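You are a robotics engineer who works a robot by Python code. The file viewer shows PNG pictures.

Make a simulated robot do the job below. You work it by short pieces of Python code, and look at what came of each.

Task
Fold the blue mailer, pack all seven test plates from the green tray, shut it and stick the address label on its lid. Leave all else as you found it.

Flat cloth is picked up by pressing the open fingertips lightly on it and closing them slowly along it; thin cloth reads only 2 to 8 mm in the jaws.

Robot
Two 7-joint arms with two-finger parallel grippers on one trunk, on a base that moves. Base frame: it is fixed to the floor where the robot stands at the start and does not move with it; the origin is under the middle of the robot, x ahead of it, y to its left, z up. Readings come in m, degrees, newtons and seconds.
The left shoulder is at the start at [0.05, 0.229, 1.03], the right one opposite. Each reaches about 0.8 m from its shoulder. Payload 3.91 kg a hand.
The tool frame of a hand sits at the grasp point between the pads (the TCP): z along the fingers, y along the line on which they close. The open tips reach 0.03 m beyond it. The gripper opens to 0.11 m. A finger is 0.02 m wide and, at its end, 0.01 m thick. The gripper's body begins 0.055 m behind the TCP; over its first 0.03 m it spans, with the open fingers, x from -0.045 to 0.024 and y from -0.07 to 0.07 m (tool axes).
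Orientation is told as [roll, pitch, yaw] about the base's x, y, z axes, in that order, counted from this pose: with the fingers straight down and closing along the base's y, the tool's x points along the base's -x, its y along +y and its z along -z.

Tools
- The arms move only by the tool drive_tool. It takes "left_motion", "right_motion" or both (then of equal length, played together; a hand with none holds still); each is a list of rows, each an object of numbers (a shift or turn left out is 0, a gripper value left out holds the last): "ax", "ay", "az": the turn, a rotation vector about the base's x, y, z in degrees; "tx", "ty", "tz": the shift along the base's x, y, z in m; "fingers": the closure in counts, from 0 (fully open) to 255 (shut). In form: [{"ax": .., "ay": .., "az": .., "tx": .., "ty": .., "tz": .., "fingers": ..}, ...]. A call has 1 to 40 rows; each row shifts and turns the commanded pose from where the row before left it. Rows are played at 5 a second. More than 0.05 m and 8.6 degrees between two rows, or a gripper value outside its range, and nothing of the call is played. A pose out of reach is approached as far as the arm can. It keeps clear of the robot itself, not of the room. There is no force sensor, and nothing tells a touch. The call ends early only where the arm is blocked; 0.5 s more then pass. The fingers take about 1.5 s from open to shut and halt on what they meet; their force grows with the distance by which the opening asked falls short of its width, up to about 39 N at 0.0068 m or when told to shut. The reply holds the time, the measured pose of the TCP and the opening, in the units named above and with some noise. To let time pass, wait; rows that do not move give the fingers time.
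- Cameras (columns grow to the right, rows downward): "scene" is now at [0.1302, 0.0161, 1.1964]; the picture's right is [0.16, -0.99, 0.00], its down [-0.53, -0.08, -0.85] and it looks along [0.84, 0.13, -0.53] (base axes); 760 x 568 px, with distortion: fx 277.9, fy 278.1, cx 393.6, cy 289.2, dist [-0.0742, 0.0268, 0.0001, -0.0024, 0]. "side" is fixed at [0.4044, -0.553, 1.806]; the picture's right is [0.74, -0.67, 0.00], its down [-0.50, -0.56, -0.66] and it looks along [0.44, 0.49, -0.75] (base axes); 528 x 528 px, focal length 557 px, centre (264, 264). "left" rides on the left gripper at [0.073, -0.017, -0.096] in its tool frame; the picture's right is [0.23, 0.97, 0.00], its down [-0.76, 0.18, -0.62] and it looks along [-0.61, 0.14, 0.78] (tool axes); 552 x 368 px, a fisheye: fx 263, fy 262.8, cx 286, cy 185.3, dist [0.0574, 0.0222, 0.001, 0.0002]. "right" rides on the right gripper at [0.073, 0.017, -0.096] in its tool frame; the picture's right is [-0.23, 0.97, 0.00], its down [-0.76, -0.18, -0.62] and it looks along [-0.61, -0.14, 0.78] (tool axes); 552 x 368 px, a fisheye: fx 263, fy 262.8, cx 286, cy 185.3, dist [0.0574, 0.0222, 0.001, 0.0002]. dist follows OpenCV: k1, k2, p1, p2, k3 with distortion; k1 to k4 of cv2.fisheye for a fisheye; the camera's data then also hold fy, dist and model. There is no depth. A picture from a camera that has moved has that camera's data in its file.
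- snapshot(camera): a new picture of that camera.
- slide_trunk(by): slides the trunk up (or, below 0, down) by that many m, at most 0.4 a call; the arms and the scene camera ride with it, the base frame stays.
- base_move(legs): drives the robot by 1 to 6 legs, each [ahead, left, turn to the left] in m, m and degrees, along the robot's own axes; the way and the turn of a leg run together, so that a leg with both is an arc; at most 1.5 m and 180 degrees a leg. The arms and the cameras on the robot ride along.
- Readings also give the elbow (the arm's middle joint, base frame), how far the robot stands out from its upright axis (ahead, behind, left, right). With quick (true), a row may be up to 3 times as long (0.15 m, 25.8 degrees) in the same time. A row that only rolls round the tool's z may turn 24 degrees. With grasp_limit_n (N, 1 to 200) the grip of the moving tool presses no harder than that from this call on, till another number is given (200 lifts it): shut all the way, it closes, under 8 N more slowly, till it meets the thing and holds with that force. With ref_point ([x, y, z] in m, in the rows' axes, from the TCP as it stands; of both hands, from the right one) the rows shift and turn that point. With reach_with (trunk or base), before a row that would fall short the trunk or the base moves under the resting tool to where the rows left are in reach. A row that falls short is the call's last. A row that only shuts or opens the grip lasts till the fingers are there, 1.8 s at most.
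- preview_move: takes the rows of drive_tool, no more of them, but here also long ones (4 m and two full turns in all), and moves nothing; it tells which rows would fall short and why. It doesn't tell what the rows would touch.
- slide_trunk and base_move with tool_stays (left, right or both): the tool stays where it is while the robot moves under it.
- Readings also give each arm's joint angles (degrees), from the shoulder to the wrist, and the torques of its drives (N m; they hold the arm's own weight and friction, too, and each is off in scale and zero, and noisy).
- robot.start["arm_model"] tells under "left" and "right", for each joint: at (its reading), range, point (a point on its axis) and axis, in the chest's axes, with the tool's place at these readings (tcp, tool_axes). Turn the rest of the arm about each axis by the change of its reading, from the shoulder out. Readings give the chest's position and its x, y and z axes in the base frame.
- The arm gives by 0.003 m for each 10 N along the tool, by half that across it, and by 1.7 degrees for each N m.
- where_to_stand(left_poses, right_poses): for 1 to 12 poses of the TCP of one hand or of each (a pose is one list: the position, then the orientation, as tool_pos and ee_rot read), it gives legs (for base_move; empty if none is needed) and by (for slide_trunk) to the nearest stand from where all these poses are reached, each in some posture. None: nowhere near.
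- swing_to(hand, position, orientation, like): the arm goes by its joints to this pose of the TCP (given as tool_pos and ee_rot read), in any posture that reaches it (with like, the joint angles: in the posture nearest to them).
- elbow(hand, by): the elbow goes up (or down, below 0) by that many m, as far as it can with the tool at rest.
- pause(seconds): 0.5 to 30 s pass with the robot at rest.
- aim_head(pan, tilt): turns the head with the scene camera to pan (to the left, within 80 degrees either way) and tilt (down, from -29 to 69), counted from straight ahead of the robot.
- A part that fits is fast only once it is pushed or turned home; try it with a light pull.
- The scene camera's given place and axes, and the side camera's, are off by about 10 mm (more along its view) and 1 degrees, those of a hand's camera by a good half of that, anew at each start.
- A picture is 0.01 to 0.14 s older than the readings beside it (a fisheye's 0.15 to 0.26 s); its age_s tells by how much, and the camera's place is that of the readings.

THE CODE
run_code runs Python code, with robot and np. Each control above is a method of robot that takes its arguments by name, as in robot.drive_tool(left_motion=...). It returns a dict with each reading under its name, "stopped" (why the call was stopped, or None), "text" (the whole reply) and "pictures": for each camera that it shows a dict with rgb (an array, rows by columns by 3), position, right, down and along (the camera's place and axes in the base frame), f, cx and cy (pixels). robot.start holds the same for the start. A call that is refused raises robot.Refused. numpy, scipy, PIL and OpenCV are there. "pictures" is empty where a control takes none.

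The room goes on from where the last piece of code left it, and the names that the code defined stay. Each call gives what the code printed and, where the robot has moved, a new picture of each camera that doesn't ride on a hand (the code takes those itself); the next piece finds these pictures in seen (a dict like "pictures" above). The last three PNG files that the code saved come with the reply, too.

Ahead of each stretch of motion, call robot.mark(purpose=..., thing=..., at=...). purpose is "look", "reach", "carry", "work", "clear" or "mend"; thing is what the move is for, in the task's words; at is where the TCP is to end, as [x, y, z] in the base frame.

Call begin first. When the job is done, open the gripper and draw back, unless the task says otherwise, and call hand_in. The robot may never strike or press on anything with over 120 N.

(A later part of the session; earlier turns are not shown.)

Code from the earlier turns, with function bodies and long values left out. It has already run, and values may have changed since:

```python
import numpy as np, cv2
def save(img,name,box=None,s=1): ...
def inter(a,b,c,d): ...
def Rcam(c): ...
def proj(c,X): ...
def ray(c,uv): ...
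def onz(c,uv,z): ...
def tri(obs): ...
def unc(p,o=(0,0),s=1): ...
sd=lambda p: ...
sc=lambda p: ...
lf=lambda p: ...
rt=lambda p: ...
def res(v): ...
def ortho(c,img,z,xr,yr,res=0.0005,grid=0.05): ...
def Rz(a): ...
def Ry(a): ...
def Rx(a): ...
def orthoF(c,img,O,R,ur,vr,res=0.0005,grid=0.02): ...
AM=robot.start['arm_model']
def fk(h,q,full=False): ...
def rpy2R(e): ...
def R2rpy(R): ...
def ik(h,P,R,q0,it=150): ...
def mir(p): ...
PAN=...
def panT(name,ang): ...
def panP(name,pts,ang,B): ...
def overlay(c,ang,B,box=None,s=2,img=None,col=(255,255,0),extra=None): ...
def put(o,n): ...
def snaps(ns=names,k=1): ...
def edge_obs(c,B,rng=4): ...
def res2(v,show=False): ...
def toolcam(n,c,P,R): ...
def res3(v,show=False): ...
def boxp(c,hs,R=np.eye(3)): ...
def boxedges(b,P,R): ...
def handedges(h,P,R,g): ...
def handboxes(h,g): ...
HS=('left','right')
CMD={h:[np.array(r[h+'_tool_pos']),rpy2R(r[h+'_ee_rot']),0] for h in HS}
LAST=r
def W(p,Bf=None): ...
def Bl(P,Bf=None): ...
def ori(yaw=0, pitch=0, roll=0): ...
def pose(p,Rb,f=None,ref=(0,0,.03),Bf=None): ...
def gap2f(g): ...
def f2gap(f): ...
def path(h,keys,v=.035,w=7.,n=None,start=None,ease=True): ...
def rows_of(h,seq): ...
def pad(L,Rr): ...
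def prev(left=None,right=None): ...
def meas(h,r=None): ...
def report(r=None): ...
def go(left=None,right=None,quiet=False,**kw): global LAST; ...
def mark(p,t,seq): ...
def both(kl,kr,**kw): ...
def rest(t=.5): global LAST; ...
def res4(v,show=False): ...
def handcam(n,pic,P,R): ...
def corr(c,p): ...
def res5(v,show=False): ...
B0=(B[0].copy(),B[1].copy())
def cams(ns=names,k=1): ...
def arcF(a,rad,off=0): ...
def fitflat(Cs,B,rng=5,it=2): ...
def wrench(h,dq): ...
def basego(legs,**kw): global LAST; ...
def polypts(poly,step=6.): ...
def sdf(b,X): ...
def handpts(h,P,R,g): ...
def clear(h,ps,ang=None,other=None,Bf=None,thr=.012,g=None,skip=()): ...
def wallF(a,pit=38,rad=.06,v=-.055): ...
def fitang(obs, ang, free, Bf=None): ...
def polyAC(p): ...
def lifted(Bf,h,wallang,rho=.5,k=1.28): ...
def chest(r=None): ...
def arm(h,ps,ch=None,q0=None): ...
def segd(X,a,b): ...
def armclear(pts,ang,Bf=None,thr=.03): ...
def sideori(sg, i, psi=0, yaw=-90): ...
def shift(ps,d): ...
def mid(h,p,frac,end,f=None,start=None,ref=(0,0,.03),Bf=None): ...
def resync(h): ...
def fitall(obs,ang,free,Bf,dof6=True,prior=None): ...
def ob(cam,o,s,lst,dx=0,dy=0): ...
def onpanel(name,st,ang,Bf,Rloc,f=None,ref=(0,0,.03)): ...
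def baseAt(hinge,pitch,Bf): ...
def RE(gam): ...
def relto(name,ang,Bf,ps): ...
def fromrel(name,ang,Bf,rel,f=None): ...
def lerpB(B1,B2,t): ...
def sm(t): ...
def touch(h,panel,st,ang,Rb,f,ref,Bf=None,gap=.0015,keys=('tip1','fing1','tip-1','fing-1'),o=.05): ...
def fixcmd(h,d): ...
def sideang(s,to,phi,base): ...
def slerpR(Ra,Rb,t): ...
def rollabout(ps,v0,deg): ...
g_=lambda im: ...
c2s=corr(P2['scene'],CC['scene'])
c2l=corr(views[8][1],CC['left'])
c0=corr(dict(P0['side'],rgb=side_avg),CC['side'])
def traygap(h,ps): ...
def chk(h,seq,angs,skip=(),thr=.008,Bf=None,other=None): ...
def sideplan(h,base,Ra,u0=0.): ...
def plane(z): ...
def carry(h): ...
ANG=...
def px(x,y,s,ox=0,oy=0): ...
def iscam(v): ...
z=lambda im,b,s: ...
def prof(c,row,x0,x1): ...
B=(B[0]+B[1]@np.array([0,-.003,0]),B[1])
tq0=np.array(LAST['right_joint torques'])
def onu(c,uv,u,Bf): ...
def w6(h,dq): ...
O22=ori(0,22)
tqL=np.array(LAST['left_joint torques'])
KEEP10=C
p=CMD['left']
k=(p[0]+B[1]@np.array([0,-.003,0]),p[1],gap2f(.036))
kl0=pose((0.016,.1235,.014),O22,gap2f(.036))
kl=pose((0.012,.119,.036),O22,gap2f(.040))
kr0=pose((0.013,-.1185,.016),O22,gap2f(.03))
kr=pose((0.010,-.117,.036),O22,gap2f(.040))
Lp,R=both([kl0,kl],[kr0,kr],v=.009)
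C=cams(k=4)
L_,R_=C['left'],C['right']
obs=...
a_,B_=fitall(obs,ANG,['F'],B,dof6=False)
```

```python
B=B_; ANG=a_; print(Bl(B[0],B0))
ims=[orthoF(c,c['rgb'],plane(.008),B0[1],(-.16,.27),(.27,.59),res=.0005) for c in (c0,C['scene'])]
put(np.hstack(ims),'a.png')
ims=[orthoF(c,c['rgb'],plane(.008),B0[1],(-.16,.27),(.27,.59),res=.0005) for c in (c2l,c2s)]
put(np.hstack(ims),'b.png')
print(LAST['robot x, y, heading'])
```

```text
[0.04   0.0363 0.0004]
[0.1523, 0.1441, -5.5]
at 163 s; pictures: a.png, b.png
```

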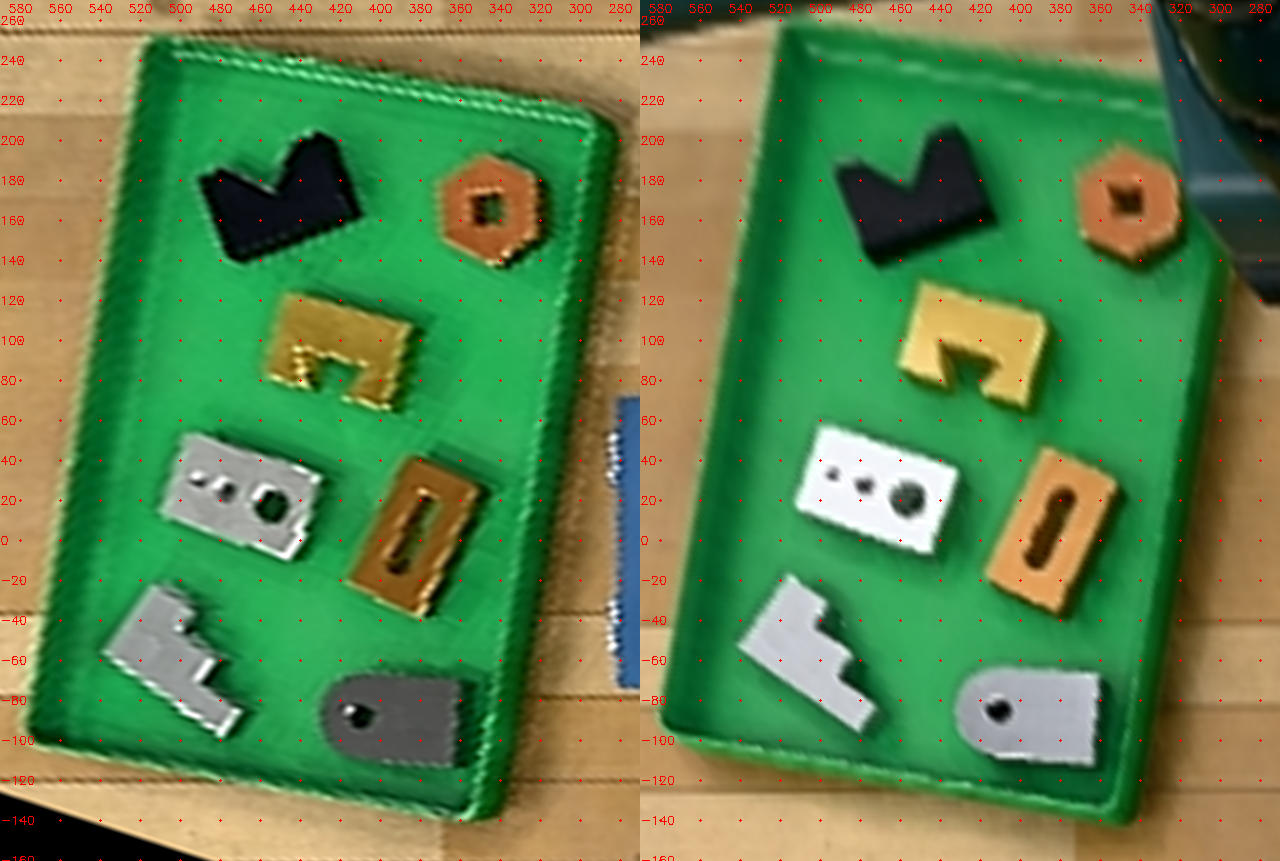

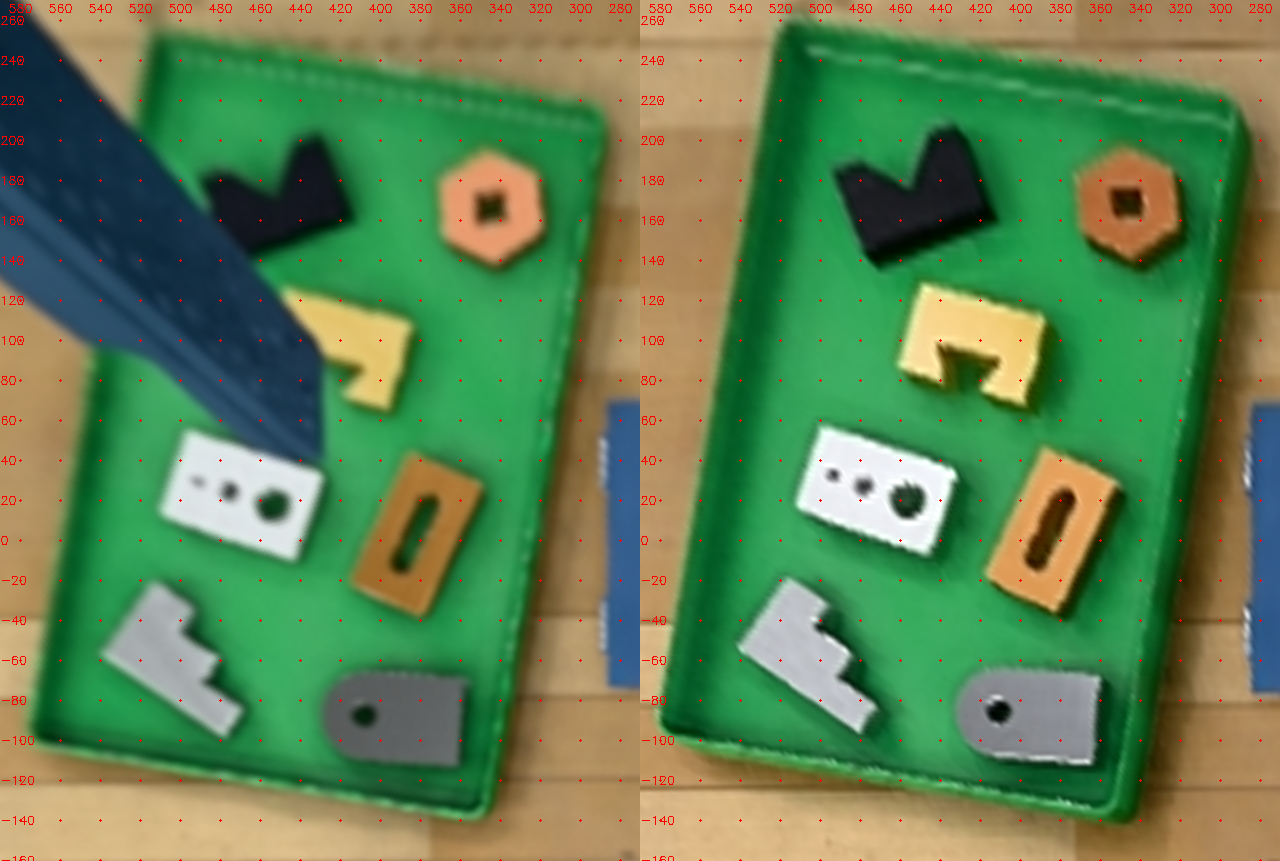

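```python
PL={ # grip point (B0 mm), yaw, width, opening, place tip (B mm), place yaw, layer
'D':dict(p=(-90.3,381),yaw=-92.4,w=.0435,o=.050,q=(-25,-57),qy=-90,l=0,name='grey D-shaped test plate'),
'white':dict(p=(22.8,469.5),yaw=-107.5,w=.046,o=.060,q=(-25,45),qy=-90,l=0,name='white three-hole test plate'),
'step':dict(p=(-47.6,511.8),yaw=-124.6,w=.0436,o=.058,q=(-25,65),qy=-90,l=1,name='stepped test plate'),
'brown':dict(p=(3.3,381.3),yaw=-25,w=.038,o=.054,q=(-25,-46),qy=-90,l=1,name='brown slotted test plate'),
'C':dict(p=(95,421),yaw=-14.5,w=.066,o=.080,q=(33,45),qy=0,l=0,name='brass test plate'),
'V':dict(p=(171.5,451),yaw=19,w=.0675,o=.082,q=(33,-45),qy=0,l=0,name='black V test plate'),
'hex':dict(p=(165.5,344),yaw=-57,w=.051,o=.062,q=(33,45),qy=0,l=1,name='copper hexagon test plate')}
def pk(n,zz,f=None): d=PL[n]; return pose((d['p'][0]/1000,d['p'][1]/1000,zz),ori(d['yaw']),f,Bf=B0)
def pl(n,zz,f=None): d=PL[n]; return pose((d['q'][0]/1000,d['q'][1]/1000,zz),ori(d['qy']),f)
print(np.array(AM['left']['range']).round().tolist(),np.array(AM['right']['range']).round().tolist())
ch0=chest(); print(Bl(ch0[0],B0))
def chat(u,v,dz=0,yaw=None): 
    P=W((u,v,0),B0); P[2]=ch0[0][2]+dz; return P,(ch0[1] if yaw is None else Rz(yaw))
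for st in ((-.44,.10,0),(-.46,.12,0),(-.47,.08,-.04)):
    ch=chat(*st); print(st)
    for n in PL:
        out=[]
        for ps in (pk(n,.002),pk(n,.11),pl(n,.11),pl(n,.002)):
            q,e,pts=arm('left',ps,ch,np.array([90,26,-100,69,94,-81,90.])); out.append((round(e,1),int(q[3]),int(q[5]),int(q[6])))
        print(' ',n,out)
```

```text
[[-66.0, 170.0], [-23.0, 147.0], [-147.0, 147.0], [2.0, 144.0], [-164.0, 164.0], [-115.0, 115.0], [-172.0, 172.0]] [[-66.0, 170.0], [-23.0, 147.0], [-147.0, 147.0], [2.0, 144.0], [-164.0, 164.0], [-115.0, 115.0], [-172.0, 172.0]]
[-0.5382 -0.0033  0.3078]
(-0.44, 0.1, 0)
  D [(np.float64(0.0), 124, -74, -35), (np.float64(0.0), 127, -91, -36), (np.float64(0.0), 64, -89, -17), (np.float64(0.0), 61, -79, -18)]
  white [(np.float64(0.0), 93, -74, -77), (np.float64(0.0), 95, -90, -77), (np.float64(0.0), 84, -88, -16), (np.float64(0.0), 82, -77, -16)]
  step [(np.float64(0.0), 105, -74, -96), (np.float64(0.0), 107, -92, -97), (np.float64(0.0), 87, -88, -17), (np.float64(0.0), 85, -76, -17)]
  brown [(np.float64(0.0), 103, -74, 22), (np.float64(0.0), 105, -89, 21), (np.float64(0.0), 67, -89, -16), (np.float64(0.0), 64, -78, -17)]
  C [(np.float64(0.0), 76, -76, 14), (np.float64(0.0), 78, -89, 14), (np.float64(0.0), 67, -88, 61), (np.float64(0.0), 65, -78, 61)]
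  V [(np.float64(0.0), 42, -78, 28), (np.float64(0.0), 45, -89, 29), (np.float64(0.0), 46, -89, 58), (np.float64(0.0), 43, -79, 57)]
  hex [(np.float64(0.0), 52, -78, -31), (np.float64(0.0), 55, -89, -30), (np.float64(0.0), 67, -88, 61), (np.float64(0.0), 65, -78, 61)]
(-0.46, 0.12, 0)
  D [(np.float64(0.0), 120, -73, -33), (np.float64(0.0), 123, -90, -34), (np.float64(0.0), 52, -89, -23), (np.float64(0.0), 49, -79, -24)]
  white [(np.float64(0.0), 89, -75, -75), (np.float64(0.0), 92, -90, -76), (np.float64(0.0), 75, -88, -20), (np.float64(0.0), 73, -78, -20)]
  step [(np.float64(0.0), 103, -74, -94), (np.float64(0.0), 105, -91, -94), (np.float64(0.0), 79, -88, -20), (np.float64(0.0), 76, -77, -20)]
  brown [(np.float64(0.0), 99, -74, 22), (np.float64(0.0), 101, -89, 22), (np.float64(0.0), 55, -89, -22), (np.float64(0.0), 52, -79, -23)]
  C [(np.float64(0.0), 70, -76, 14), (np.float64(0.0), 73, -89, 14), (np.float64(0.0), 56, -88, 56), (np.float64(0.0), 53, -79, 55)]
  V [(np.float64(0.0), 30, -79, 24), (np.float64(0.0), 35, -90, 26), (np.float64(2.3), 28, -91, 50), (np.float64(5.7), 27, -82, 49)]
  hex [(np.float64(0.0), 41, -79, -35), (np.float64(0.0), 45, -89, -33), (np.float64(0.0), 56, -88, 56), (np.float64(0.0), 53, -79, 55)]
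(-0.47, 0.08, -0.04)
  D [(np.float64(0.0), 119, -80, -42), (np.float64(0.0), 118, -96, -43), (np.float64(0.0), 58, -93, -23), (np.float64(0.0), 59, -83, -23)]
  white [(np.float64(0.0), 85, -80, -83), (np.float64(0.0), 84, -95, -83), (np.float64(0.0), 78, -93, -23), (np.float64(0.0), 78, -81, -22)]
  step [(np.float64(0.0), 98, -81, -102), (np.float64(0.0), 97, -98, -102), (np.float64(0.0), 81, -93, -24), (np.float64(0.0), 81, -81, -23)]
  brown [(np.float64(0.0), 96, -80, 15), (np.float64(0.0), 96, -94, 14), (np.float64(0.0), 61, -93, -23), (np.float64(0.0), 62, -82, -22)]
  C [(np.float64(0.0), 66, -81, 7), (np.float64(0.0), 66, -94, 6), (np.float64(0.0), 59, -92, 53), (np.float64(0.0), 59, -82, 54)]
  V [(np.float64(1.0), 7, -84, 9), (np.float64(2.0), 7, -95, 9), (np.float64(0.0), 36, -93, 50), (np.float64(0.0), 37, -83, 51)]
  hex [(np.float64(0.0), 37, -83, -41), (np.float64(0.0), 35, -94, -42), (np.float64(0.0), 59, -92, 53), (np.float64(0.0), 59, -82, 54)]
at 163 s; pictures: none, as the robot has not moved
```

```python
def RW(sg,al,cam=1):
    o=np.array([0,sg,0.]); u=np.array([1.,0,0]); a=np.radians(al)
    zt=-(np.cos(a)*o+np.sin(a)*u); xt=cam*(np.sin(a)*o-np.cos(a)*u); return np.array([xt,np.cross(zt,xt),zt]).T
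def A(**k): a=dict(ANG); a.update(k); return a
def wing(h,ang,al=65,cam=1,s=272,r=46,f=None,back=0,Bf=None):
    sg=1 if h=='left' else -1
    return onpanel('wL' if sg>0 else 'wR',(s,sg*(109.5+r)),ang,Bf or B,RW(sg,al,cam),f,ref=(0,0,.03+back))
ch=chat(-.44,.10)
for h,cam in (('left',1),('right',1),('right',-1)):
  for al in (60,70):
    print(h,cam,al); q=np.array(LAST[h+'_joint angles'],float)
    for th,li in ((95,0),(45,0),(0,0),(45,0),(95,0),(95,25),(95,50)):
        an=A(wL=th,wR=th,lid=li); ps=wing(h,an,al,cam,f=250)
        if th==95 and li==0 and cam==-1: q[6]=60
        q,e,pts=arm(h,ps,ch,q)
        print('  ',th,li,round(e,1),q.round().astype(int).tolist(),[c for c in clear(h,ps,an,thr=.01) if not(c[1][0]=='w' and c[0][:3] in('tip','fin'))],armclear(pts,an,thr=.01),(Bl(pts[5],B0)*1000).round())
```

```text
left 1 60
   95 0 0.0 [106, 19, -95, 93, 81, -85, 78] [] [] [ -0. 133. 395.]
   45 0 0.0 [96, 35, -84, 92, 93, -73, 13] [] [] [ 46. 256. 391.]
   0 0 0.0 [90, 23, -73, 57, 109, -91, -54] [] [] [156. 300. 381.]
   45 0 0.0 [90, 34, -75, 92, 88, -79, 13] [] [] [ 46. 256. 391.]
   95 0 0.0 [95, 18, -81, 93, 71, -95, 76] [] [] [ -0. 133. 395.]
   95 25 0.0 [91, 23, -90, 121, 41, -98, 99] [] [] [-121.  134.  311.]
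   95 50 0.0 [84, 17, -112, 128, 3, -110, 116] [] [] [-195.  135.  184.]
left 1 70
   95 0 0.0 [105, 16, -93, 84, 90, -89, 71] [] [] [ 36. 135. 408.]
   45 0 0.0 [98, 28, -84, 83, 97, -83, 10] [] [] [ 72. 231. 405.]
   0 0 0.0 [94, 19, -78, 54, 105, -95, -52] [] [] [157. 266. 398.]
   45 0 0.0 [96, 28, -81, 83, 94, -86, 10] [] [] [ 72. 231. 405.]
   95 0 0.0 [101, 16, -86, 84, 85, -93, 70] [] [] [ 36. 135. 408.]
   95 25 0.0 [97, 23, -91, 116, 57, -91, 97] [] [] [-94. 137. 338.]
   95 50 0.0 [90, 19, -109, 129, 18, -103, 117] [] [] [-182.  138.  220.]
right 1 60
   95 0 0.0 [120, 40, -112, 106, -92, 74, -109] [] [] [ -3. -59. 395.]
   45 0 20.4 [87, 54, -71, 100, -90, 80, -172] [] [] [  27. -169.  391.]
   0 0 164.0 [135, 43, -147, 111, -100, 22, -172] [] [] [ -11. -151.  320.]
   45 0 20.4 [87, 54, -71, 100, -90, 80, -172] [] [] [  27. -169.  391.]
   95 0 0.0 [92, 41, -76, 106, -109, 96, -113] [] [] [ -3. -59. 395.]
   95 25 0.0 [82, 51, -81, 134, -141, 92, -93] [] [] [-123.  -58.  311.]
   95 50 15.2 [116, 19, -147, 141, -164, 100, -30] [] [] [-195.  -39.  194.]
right 1 70
   95 0 0.0 [118, 37, -109, 96, -82, 79, -117] [] [] [ 33. -63. 408.]
   45 0 22.2 [89, 47, -71, 93, -90, 92, -172] [] [] [  52. -146.  405.]
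   0 0 163.7 [137, 38, -147, 111, -98, 30, -172] [] [] [  -9. -126.  332.]
   45 0 22.2 [89, 47, -71, 93, -90, 92, -172] [] [] [  52. -146.  405.]
   95 0 0.0 [92, 38, -75, 96, -100, 100, -118] [] [] [ 33. -63. 408.]
   95 25 0.0 [84, 50, -77, 129, -127, 93, -98] [] [] [-96. -61. 338.]
   95 50 0.0 [121, 29, -146, 143, -164, 86, -38] [] [] [-184.  -60.  220.]
right -1 60
   95 0 0.0 [120, 40, -112, 106, -93, 74, 71] [] [] [ -3. -59. 395.]
   45 0 0.0 [109, 54, -101, 96, -74, 67, -3] [] [] [  41. -184.  391.]
   0 0 0.0 [98, 40, -90, 58, -58, 91, -67] [] [] [ 150. -230.  382.]
   45 0 0.0 [103, 55, -92, 96, -77, 71, -2] [] [] [  41. -184.  391.]
   95 0 0.0 [110, 42, -100, 106, -98, 82, 71] [] [] [ -3. -59. 395.]
   95 25 0.0 [103, 50, -103, 134, -137, 83, 97] [] [] [-123.  -58.  311.]
   95 50 15.2 [116, 19, -147, 141, -164, 100, 150] [] [] [-195.  -39.  194.]
right -1 70
   95 0 0.0 [118, 37, -110, 96, -82, 79, 63] [] [] [ 33. -63. 408.]
   45 0 0.0 [110, 47, -101, 88, -72, 78, -3] [] [] [  67. -159.  405.]
   0 0 0.0 [101, 37, -94, 59, -64, 93, -63] [] [] [ 152. -196.  398.]
   45 0 0.0 [107, 48, -97, 88, -74, 79, -3] [] [] [  67. -159.  405.]
   95 0 0.0 [112, 39, -102, 96, -86, 84, 63] [] [] [ 33. -63. 408.]
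   95 25 0.0 [108, 50, -103, 129, -121, 79, 90] [] [] [-96. -61. 338.]
   95 50 0.0 [121, 29, -146, 143, -164, 86, 142] [] [] [-184.  -60.  220.]
at 163 s; pictures: none, as the robot has not moved
```

```python
rob=LAST['robot x, y, heading']; r0=Bl(np.array([rob[0],rob[1],0]),B0); dst=np.array([-.45,.08,0])-r0; dst[2]=0; dW=B0[1]@dst; print(r0,dst)
legs=[[float(x) for x in (Rz(rob[2]).T@dW)[:2].round(3)]+[0]]; print(legs)
def sh(p,d): return (p[0]+d,p[1],p[2])
eL=sh(pk('D',.06,gap2f(PL['D']['o'])),-dW)
kL=[pose((-.004,.119,.075),O22,gap2f(.042)),pose((-.025,.123,.108),ori(-4,19),gap2f(.044)),mid('left',(-.11,.19,.112),.5,eL),eL]
eR=sh(wing('right',A(wR=0),70,-1,f=gap2f(.04),back=.10),-dW+B[1]@np.array([-.02,0,0]))
kR=[pose((-.006,-.117,.075),O22,gap2f(.04)),pose((-.022,-.12,.11),ori(-4,19),gap2f(.04)),mid('right',(-.035,-.18,.20),.5,eR),eR]
Lp,R=both(kL,kR,v=.035,w=7.5)
prev(Lp,R); chk('left',Lp,ANG,skip=('oL','sL','iL','eFL','eBL')); chk('right',R,ANG,skip=('oR','sR','iR','eFR','eBR'))
print([ (Bl(p[0]+p[1][:,2]*.03)*1000).round().tolist() for p in Lp]); print([ (Bl(p[0]+p[1][:,2]*.03)*1000).round().tolist() for p in R])
```

```text
[-0.5339 -0.0038 -0.8815] [0.0839 0.0838 0.    ]
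[[0.085, 0.083, 0]]
18 rows: every row is in reach
[[0.0, 119.0, 42.0], [-1.0, 119.0, 60.0], [-10.0, 120.0, 90.0], [-29.0, 124.0, 108.0], [-43.0, 131.0, 110.0], [-57.0, 142.0, 111.0], [-71.0, 154.0, 112.0], [-84.0, 167.0, 112.0], [-98.0, 180.0, 112.0], [-112.0, 192.0, 112.0], [-127.0, 202.0, 110.0], [-143.0, 212.0, 105.0], [-159.0, 223.0, 98.0], [-174.0, 233.0, 89.0], [-190.0, 242.0, 79.0], [-205.0, 251.0, 68.0], [-214.0, 257.0, 62.0], [-217.0, 258.0, 60.0]]
[[1.0, -116.0, 42.0], [-3.0, -117.0, 61.0], [-13.0, -118.0, 91.0], [-23.0, -121.0, 117.0], [-26.0, -128.0, 136.0], [-29.0, -137.0, 151.0], [-31.0, -147.0, 165.0], [-33.0, -159.0, 178.0], [-34.0, -171.0, 190.0], [-35.0, -182.0, 203.0], [-35.0, -194.0, 216.0], [-32.0, -207.0, 229.0], [-27.0, -220.0, 242.0], [-21.0, -234.0, 254.0], [-13.0, -249.0, 266.0], [-5.0, -263.0, 277.0], [0.0, -272.0, 283.0], [2.0, -275.0, 285.0]]
at 163 s; pictures: scene, side
```

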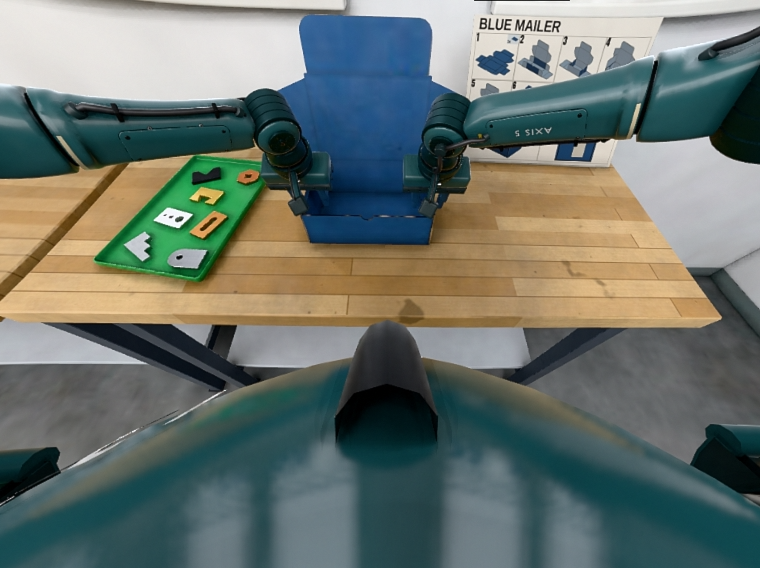

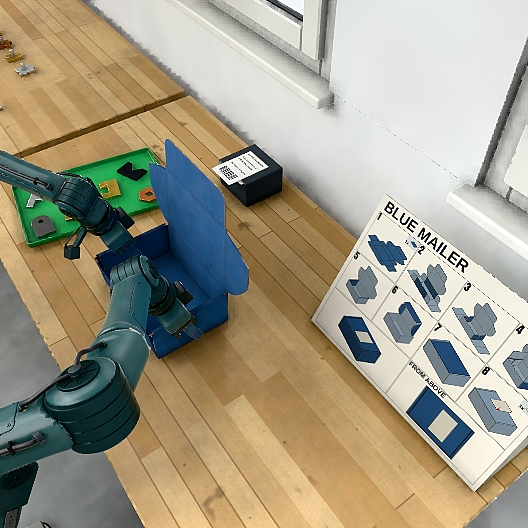

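```python
robot.mark(purpose='reach',thing=PL['D']['name'],at=[float(x) for x in pk('D',.002)[0].round(4)])
go(left=Lp,right=R,grasp_limit_n=200)
basego(legs); report()
C=cams(k=3); L_,R_=C['left'],C['right']
put(cv2.resize(L_['rgb'],None,fx=2,fy=2,interpolation=cv2.INTER_CUBIC),'a.png')
put(orthoF(L_,L_['rgb'],plane(.008),B0[1],(-.16,.10),(.30,.59),res=.0003,grid=.01),'b.png')
print(Bl(meas('left')[0],B0))
```

```text
left tip [-219.8  257.7   58.2] dev [-2.7 -0.7 -1.4] rdev [ 0.1 -0.3  0. ] gap 0.0498 q [97, 72, -102, 124, 88, -84, -41] tq [8.22, -1.6, 5.55, -0.33, 0.02, -0.01, -0.01]
right tip [   1.4 -274.8  284.5] dev [-0.7 -0.2 -0.4] rdev [-0.  -0.2  0.2] gap 0.0397 q [114, 30, -103, 45, -54, 103, -69] tq [16.78, -0.52, 5.02, -2.01, 0.25, -0.24, 0.03]
t 166.7 chest [0.1473, 0.1443, 1.1804] stopped None
[0.1523, 0.1441, -5.5] -> [0.2418, 0.2165, -5.9] None
left tip [-135.2  341.    58.2] dev [-2.7 -0.7 -1.4] rdev [ 0.1 -0.3  0.4] gap 0.0498 q [97, 72, -102, 124, 88, -84, -41] tq [8.77, -0.91, 5.7, -0.09, 0.06, -0.09, -0.07]
right tip [  85.  -193.1  284.3] dev [-0.7 -0.2 -0.4] rdev [-0.  -0.2  0.6] gap 0.0397 q [114, 30, -103, 45, -54, 103, -69] tq [16.6, -1.53, 4.61, -2.29, 0.28, -0.16, -0.04]
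t 168.4 chest [0.2418, 0.2161, 1.1824] stopped None
[-0.0913  0.3788  0.0886]
at 168 s; pictures: scene, side, a.png, b.png
```

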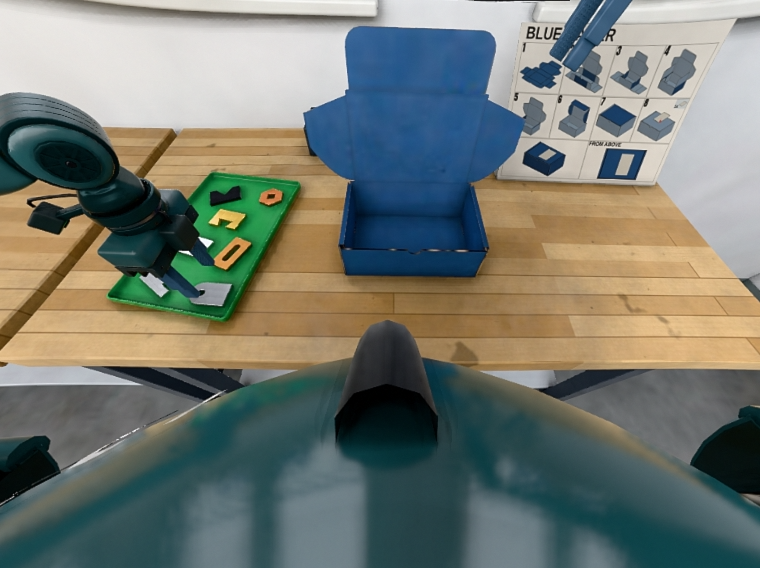

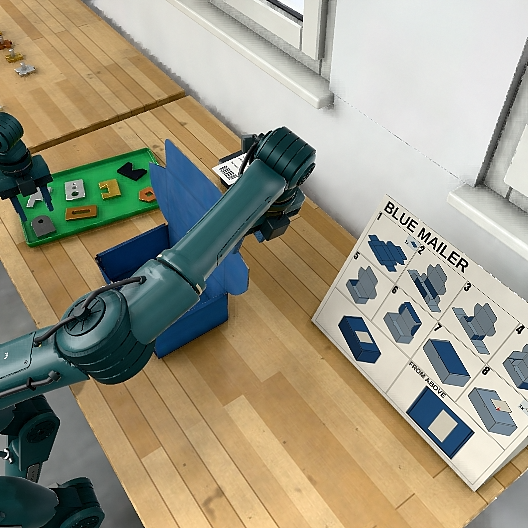

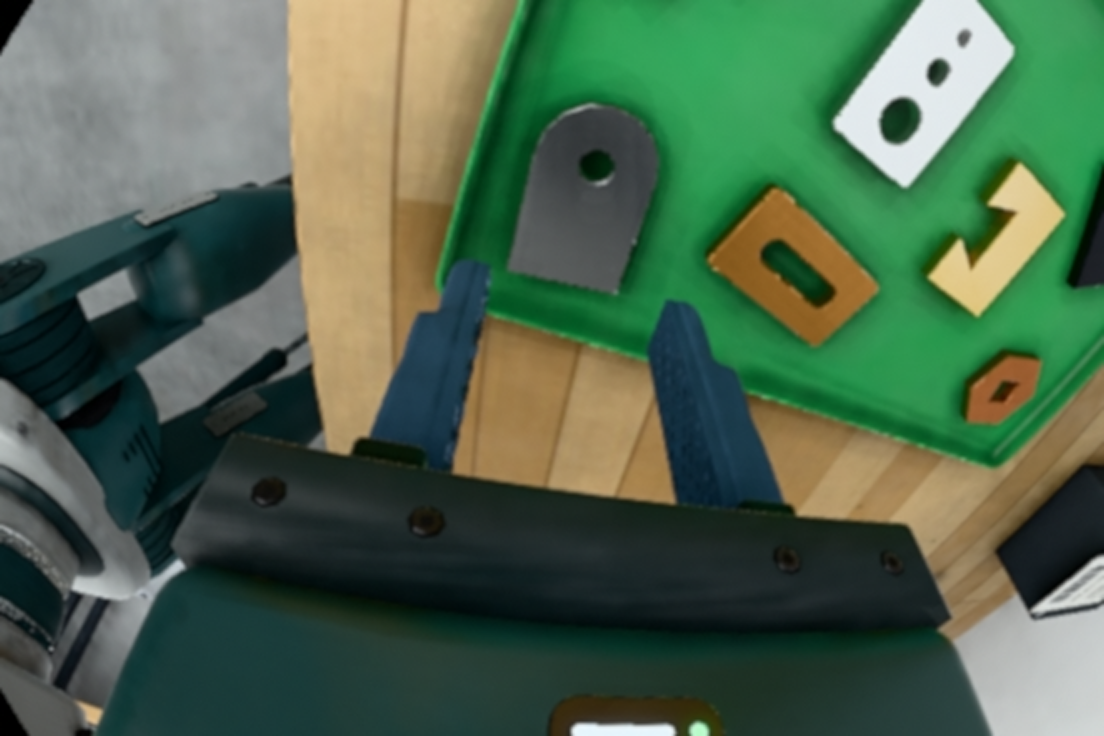

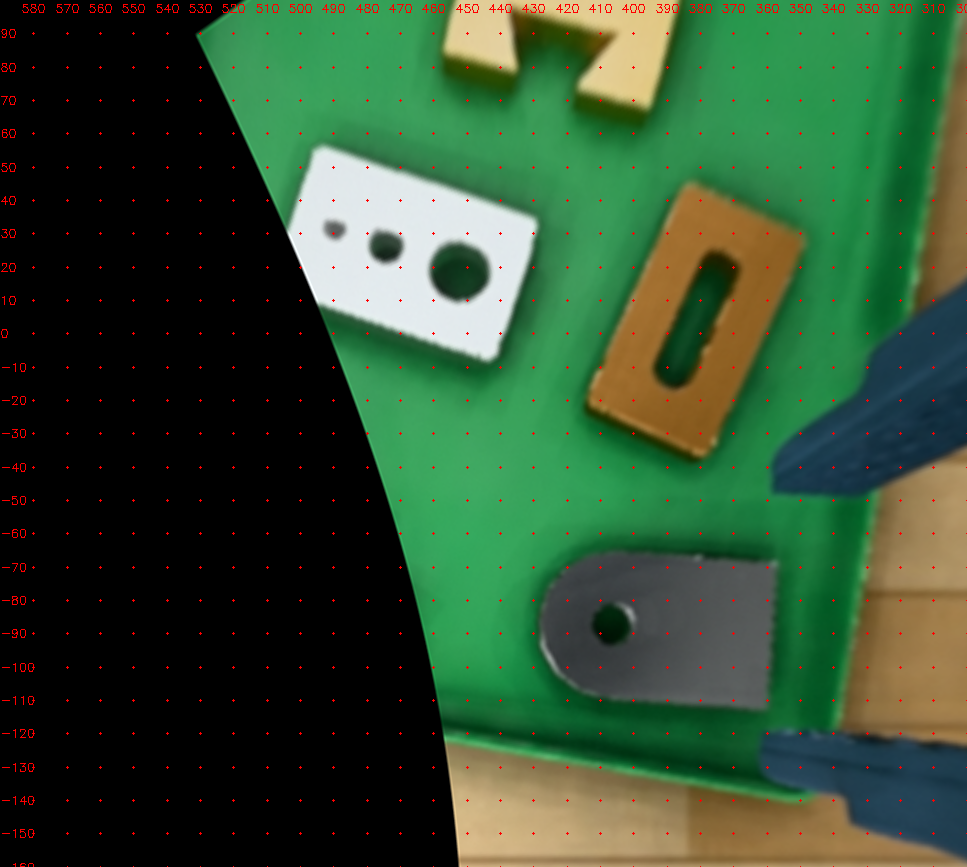

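```python
for h in HS: CMD[h][1]=Rz(.4)@CMD[h][1]
PL['D'].update(p=(-88.3,381),yaw=-93.6,w=.0443,o=.054)
PL['white'].update(p=(23.8,468.3),yaw=-107.8); PL['brown'].update(p=(4.3,381),yaw=-24.5); PL['C'].update(p=(96.5,420))
Lp=path('left',[pk('D',.02,gap2f(.054)),],v=.02)
Lp=path('left',[pk('D',.025,gap2f(.054)),pk('D',.002,gap2f(.054))],v=.013)
go(left=Lp); print(Bl(meas('left')[0]+meas('left')[1][:,2]*.03,B0))
C=cams(['left'],k=2); put(cv2.resize(C['left']['rgb'],None,fx=2,fy=2,interpolation=cv2.INTER_CUBIC),'a.png')
```

```text
left tip [-132.5  342.1    2.3] dev [-0.1 -1.1  0.7] rdev [ 0.1 -0.1  0.1] gap 0.0539 q [89, 71, -105, 122, 81, -77, -42] tq [6.85, -0.89, 4.45, 0.08, 0.03, 0.16, 0.0]
right tip [  84.8 -193.2  284.6] dev [-0.9 -0.4 -0.1] rdev [-0.  -0.2  0.2] gap 0.0397 q [114, 30, -103, 45, -54, 103, -69] tq [16.39, -1.43, 4.92, -1.62, 0.36, -0.19, 0.01]
t 170.0 chest [0.2416, 0.216, 1.1826] stopped None
[-0.0883  0.38    0.0027]
at 170 s; pictures: scene, side, a.png
```

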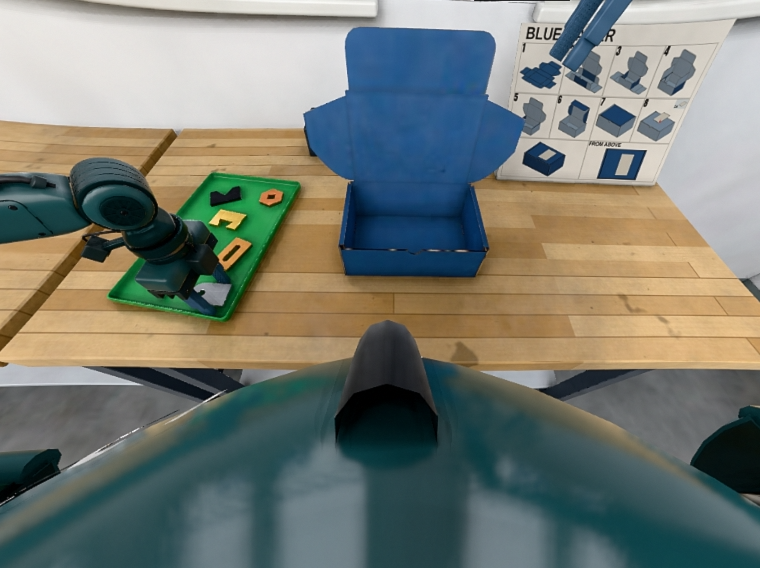

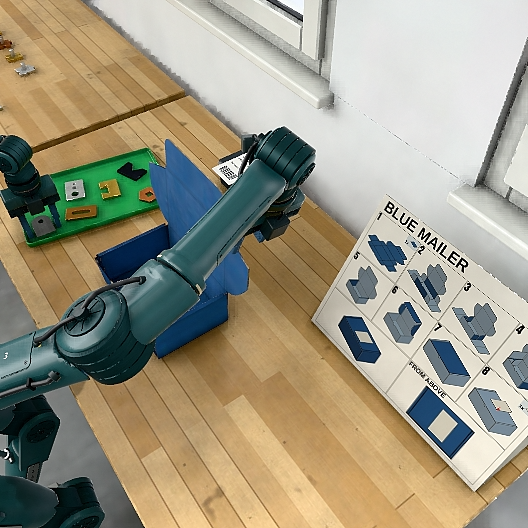

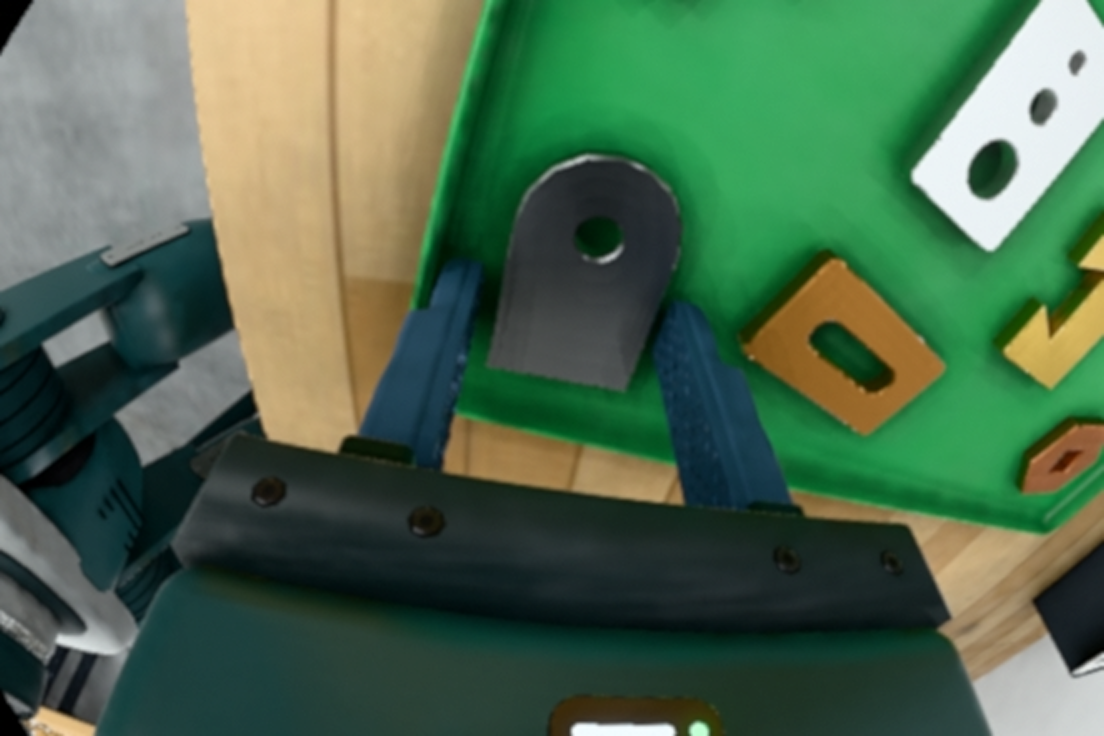

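```python
def tipB(h,Bf=None): P,R=meas(h); return Bl(P+R[:,2]*.03,Bf or B)
def grip(n,zz=.0015):
    d=PL[n]; f=gap2f(d['w']-.008); k=pk(n,zz,f)
    go(left=[k,k,k],quiet=True); g=LAST['left_finger_gap']; print(n,'gap',g,'tip',(tipB('left',B0)*1000).round(1))
    assert abs(g-d['w'])<.004,'gap'
def carrykeys(n,zp):
    d=PL[n]; e=pl(n,zp); q=np.array(d['q'])/1000; p=Bl(pk(n,0)[0]); s=pk(n,.03)
    u1=min(.02,.5*(p[0]+q[0]))
    ks=[s,mid('left',(min(p[0],.04)*.6+u1*.4,.215,.097),.5,e,start=s),mid('left',(q[0]*.7+u1*.3,.125,.11),.85,e,start=s)]
    if q[1]<0: ks+=[pose((q[0],.03,.095),ori(d['qy']))]
    else: ks+=[pose((q[0],q[1]+.008,.092),ori(d['qy']))]
    return ks+[pl(n,zp+.03),e]
def carry(n,zp,run=True):
    Lp=path('left',carrykeys(n,zp),v=.036,w=7.5)
    if not run: return Lp
    mark('carry',PL[n]['name'],Lp); go(left=Lp+[Lp[-1]])
def tips(S,Bf=None): print([(Bl(p[0]+p[1][:,2]*.03,Bf or B)*1000).round().astype(int).tolist() for p in S])
grip('D')
Lp=carry('D',.002,False); tips(Lp); t=prev(Lp); chk('left',Lp,ANG,skip=('base',))
```

```text
D gap 0.0434 tip [-89.6 379.1   3.6]
[[-132, 343, 8], [-132, 343, 27], [-131, 334, 48], [-128, 306, 67], [-122, 267, 83], [-115, 229, 94], [-103, 200, 100], [-80, 174, 105], [-54, 148, 109], [-39, 119, 110], [-31, 85, 107], [-26, 51, 100], [-25, 18, 91], [-25, -18, 75], [-25, -48, 52], [-25, -57, 28], [-25, -57, 9], [-25, -57, 2]]
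18 rows: every row is in reach
17 [('rail', 'F', 6), ('tip1', 'table', 3), ('tip-1', 'table', 3)]
at 172 s; pictures: scene, side
```

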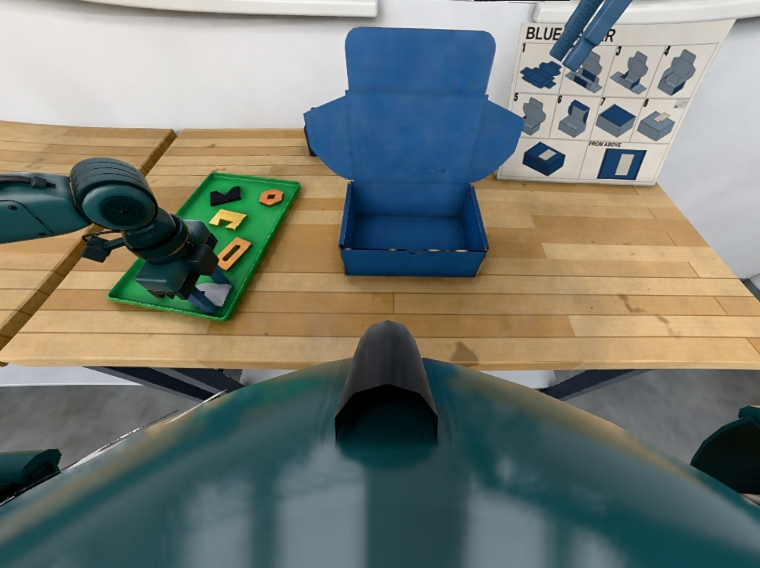

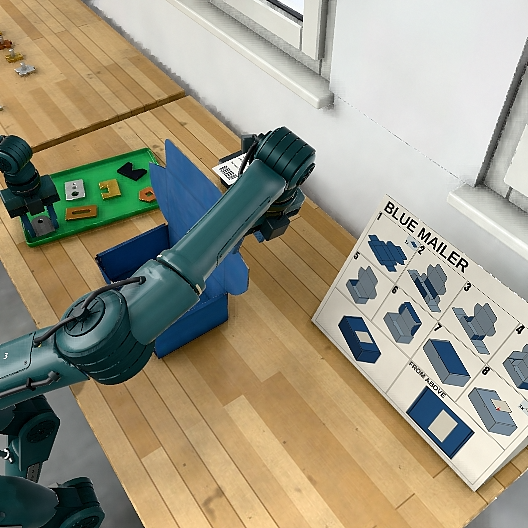

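```python
carry('D',.001)
C=cams(['left'],k=2); put(cv2.resize(g_(C['left']['rgb']),None,fx=2,fy=2,interpolation=cv2.INTER_CUBIC),'a.png')
```

```text
left tip [-25.4 -60.3   0.8] dev [-0.5 -3.4 -0.2] rdev [ 0.2 -0.3  0.1] gap 0.0434 q [86, -7, -100, 64, 90, -80, -19] tq [12.45, -1.17, 4.53, -0.44, 0.07, 0.0, -0.07]
right tip [  84.7 -192.9  284.8] dev [-1.  -0.1  0.1] rdev [-0.  -0.2  0.2] gap 0.0397 q [114, 30, -103, 45, -54, 102, -69] tq [16.0, -1.49, 5.17, -1.75, 0.26, -0.26, -0.04]
t 175.6 chest [0.2408, 0.2158, 1.1826] stopped None
at 176 s; pictures: scene, side, a.png
```

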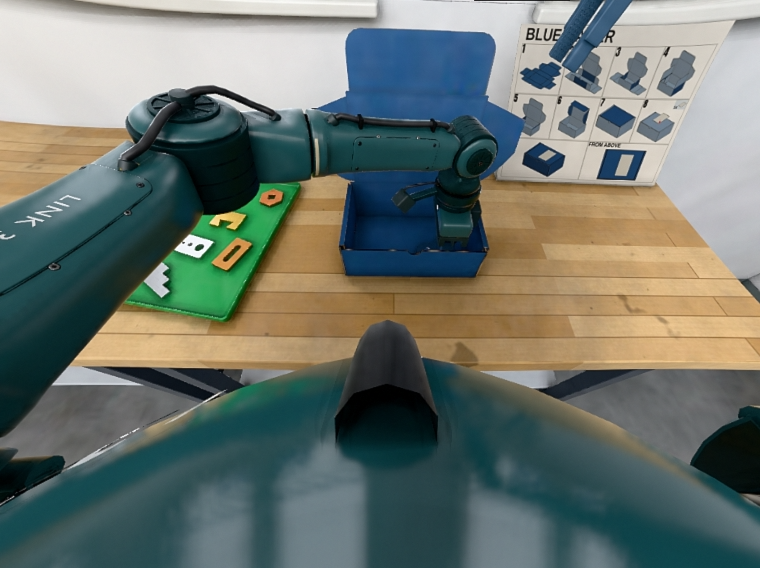

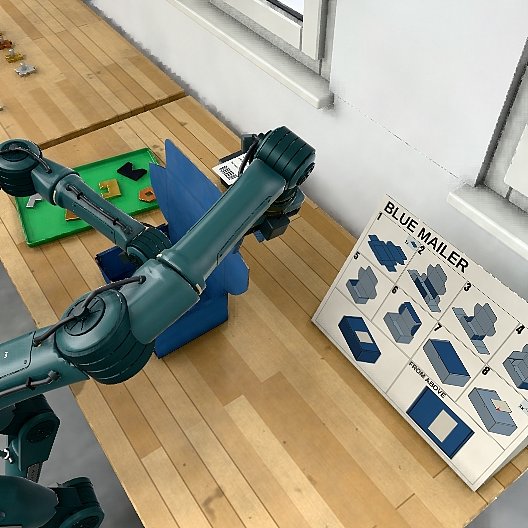

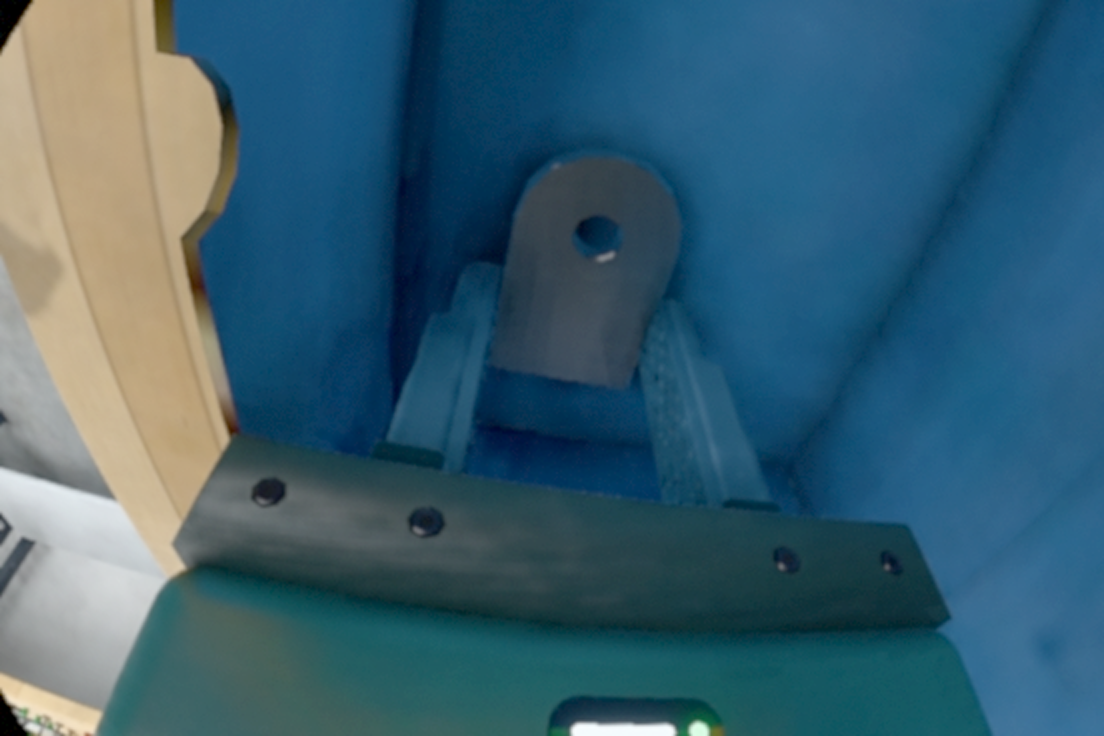

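```python
def reachkeys(n0,n,zp,zz=.003):
    d0=PL[n0]; d=PL[n]; f0=gap2f(d0['w']+.012); f=gap2f(d['o']); q=np.array(d0['q'])/1000; p=Bl(pk(n,0)[0]); e=pk(n,.03,f); s=pl(n0,zp+.03,f0)
    u1=min(.02,.5*(p[0]+q[0]))
    ks=[s,pose((q[0],.03 if q[1]<0 else q[1]+.005,.09),ori(d0['qy']),f0)]
    ks+=[mid('left',(q[0]*.7+u1*.3,.125,.105),.15,e,.5*(f0+f),start=s),mid('left',(min(p[0],.04)*.6+u1*.4,.215,.092),.5,e,f,start=s)]
    return ks+[e,pk(n,zz,f)]
def reach(n0,n,zp,run=True):
    p=CMD['left']; o=(p[0],p[1],gap2f(PL[n0]['w']+.012))
    Lp=path('left',reachkeys(n0,n,zp),v=.038,w=7.5,start=o)
    if not run: return [o,o]+Lp
    robot.mark(purpose='clear',thing=PL[n0]['name'],at=[float(x) for x in p[0].round(4)]); go(left=[o,o],quiet=True)
    mark('reach',PL[n]['name'],Lp); go(left=Lp); print((tipB('left',B0)*1000).round(1))
Lp=reach('D','white',.001,False); tips(Lp); t=prev(Lp); chk('left',Lp,ANG,skip=('base',))
assert 'every row' in t
reach('D','white',.001)
C=cams(['left'],k=2); put(cv2.resize(C['left']['rgb'],None,fx=2,fy=2,interpolation=cv2.INTER_CUBIC),'a.png')
```

```text
[[-25, -57, 1], [-25, -57, 1], [-25, -57, 9], [-25, -57, 29], [-25, -44, 54], [-25, -7, 77], [-25, 32, 90], [-25, 68, 99], [-25, 106, 104], [-24, 143, 104], [-23, 181, 99], [-22, 218, 92], [-22, 260, 85], [-22, 307, 78], [-22, 354, 69], [-21, 394, 59], [-21, 422, 46], [-21, 432, 30], [-21, 432, 11], [-21, 432, 3]]
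20 rows: every row is in reach
0 [('rail', 'F', 5), ('tip1', 'table', 2), ('tip-1', 'table', 2)]
1 [('rail', 'F', 5), ('tip1', 'table', 2), ('tip-1', 'table', 2)]
19 [('tip1', 'table', 4), ('tip-1', 'table', 4)]
left tip [-24.3 428.4   2.3] dev [-2.9 -3.5 -0.3] rdev [ 0.3 -0.1  0.2] gap 0.0605 q [89, 64, -102, 90, 89, -77, -81] tq [10.06, 0.15, 5.37, 0.23, 0.04, 0.14, -0.01]
right tip [  84.8 -193.3  284.5] dev [-0.9 -0.4 -0.2] rdev [-0.  -0.2  0.2] gap 0.0397 q [114, 30, -103, 44, -54, 103, -69] tq [16.6, -1.61, 4.78, -2.53, 0.25, -0.21, 0.02]
t 180.3 chest [0.2414, 0.2155, 1.1794] stopped None
[ 20.9 465.    2.7]
at 180 s; pictures: scene, side, a.png
```

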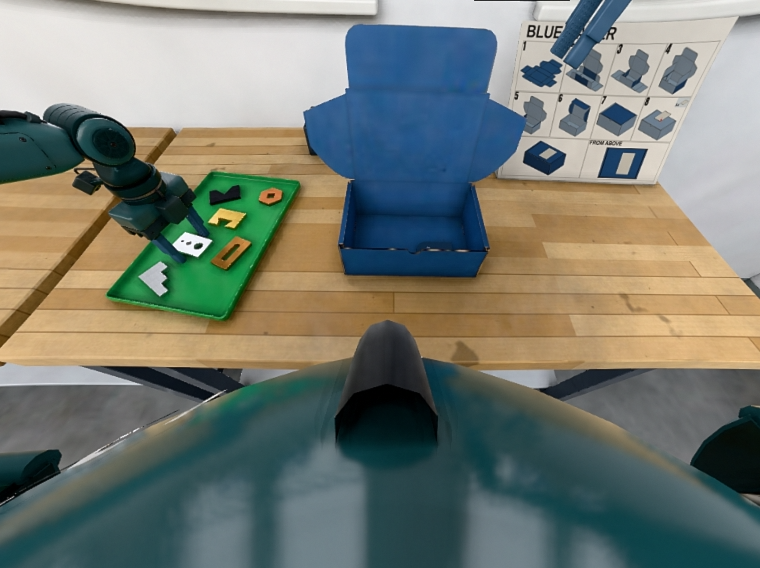

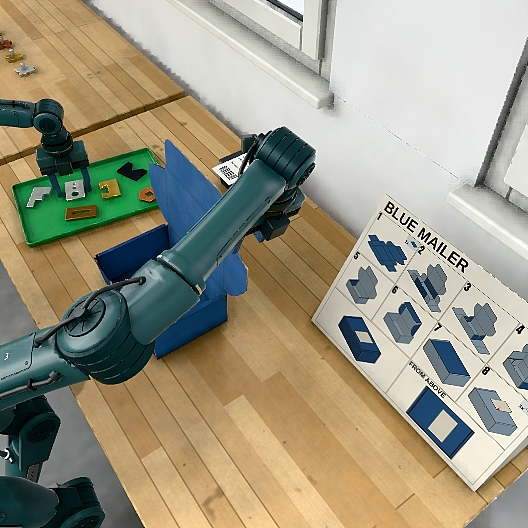

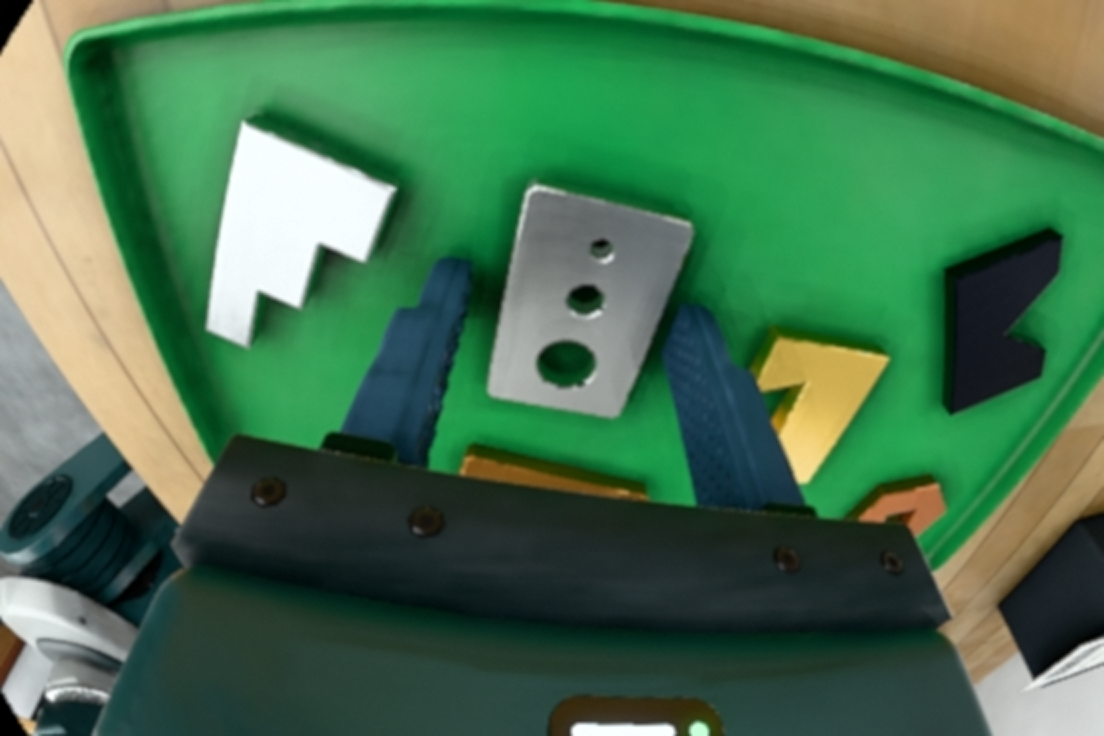

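```python
L_=C['left']; put(orthoF(L_,L_['rgb'],plane(.0098),B0[1],(-.13,.23),(.38,.59),res=.0003,grid=.01),'b.png')
fixcmd('left',[-1.5,-3,0])
grip('white',.003)
Lp=carry('white',.001,False); tips(Lp); t=prev(Lp); chk('left',Lp[:-1],ANG,skip=('base',)); assert 'every row' in t
carry('white',.001)
C=cams(['left'],k=2); put(cv2.resize(g_(C['left']['rgb']),None,fx=2,fy=2,interpolation=cv2.INTER_CUBIC),'a.png')
```

```text
white gap 0.0431 tip [ 23.7 467.2   3.4]
[[-21, 432, 10], [-21, 432, 30], [-21, 423, 46], [-21, 398, 60], [-22, 361, 71], [-22, 318, 80], [-22, 274, 87], [-22, 232, 94], [-22, 196, 101], [-24, 161, 107], [-24, 126, 110], [-25, 86, 105], [-25, 55, 94], [-25, 47, 66], [-25, 45, 29], [-25, 45, 8], [-25, 45, 1]]
17 rows: every row is in reach
left tip [-22.8  46.5   1.3] dev [2.2 1.5 0.3] rdev [0.1 0.  0.2] gap 0.0431 q [89, 12, -103, 83, 90, -77, -20] tq [14.1, -0.88, 6.17, -0.55, 0.15, 0.05, -0.08]
right tip [  84.9 -192.9  284.4] dev [-0.8 -0.  -0.3] rdev [-0.  -0.2  0.2] gap 0.0397 q [114, 30, -103, 45, -53, 103, -69] tq [16.81, -1.31, 4.64, -2.52, 0.36, -0.17, -0.11]
t 185.3 chest [0.2405, 0.2161, 1.181] stopped None
at 185 s; pictures: scene, side, b.png, a.png
```

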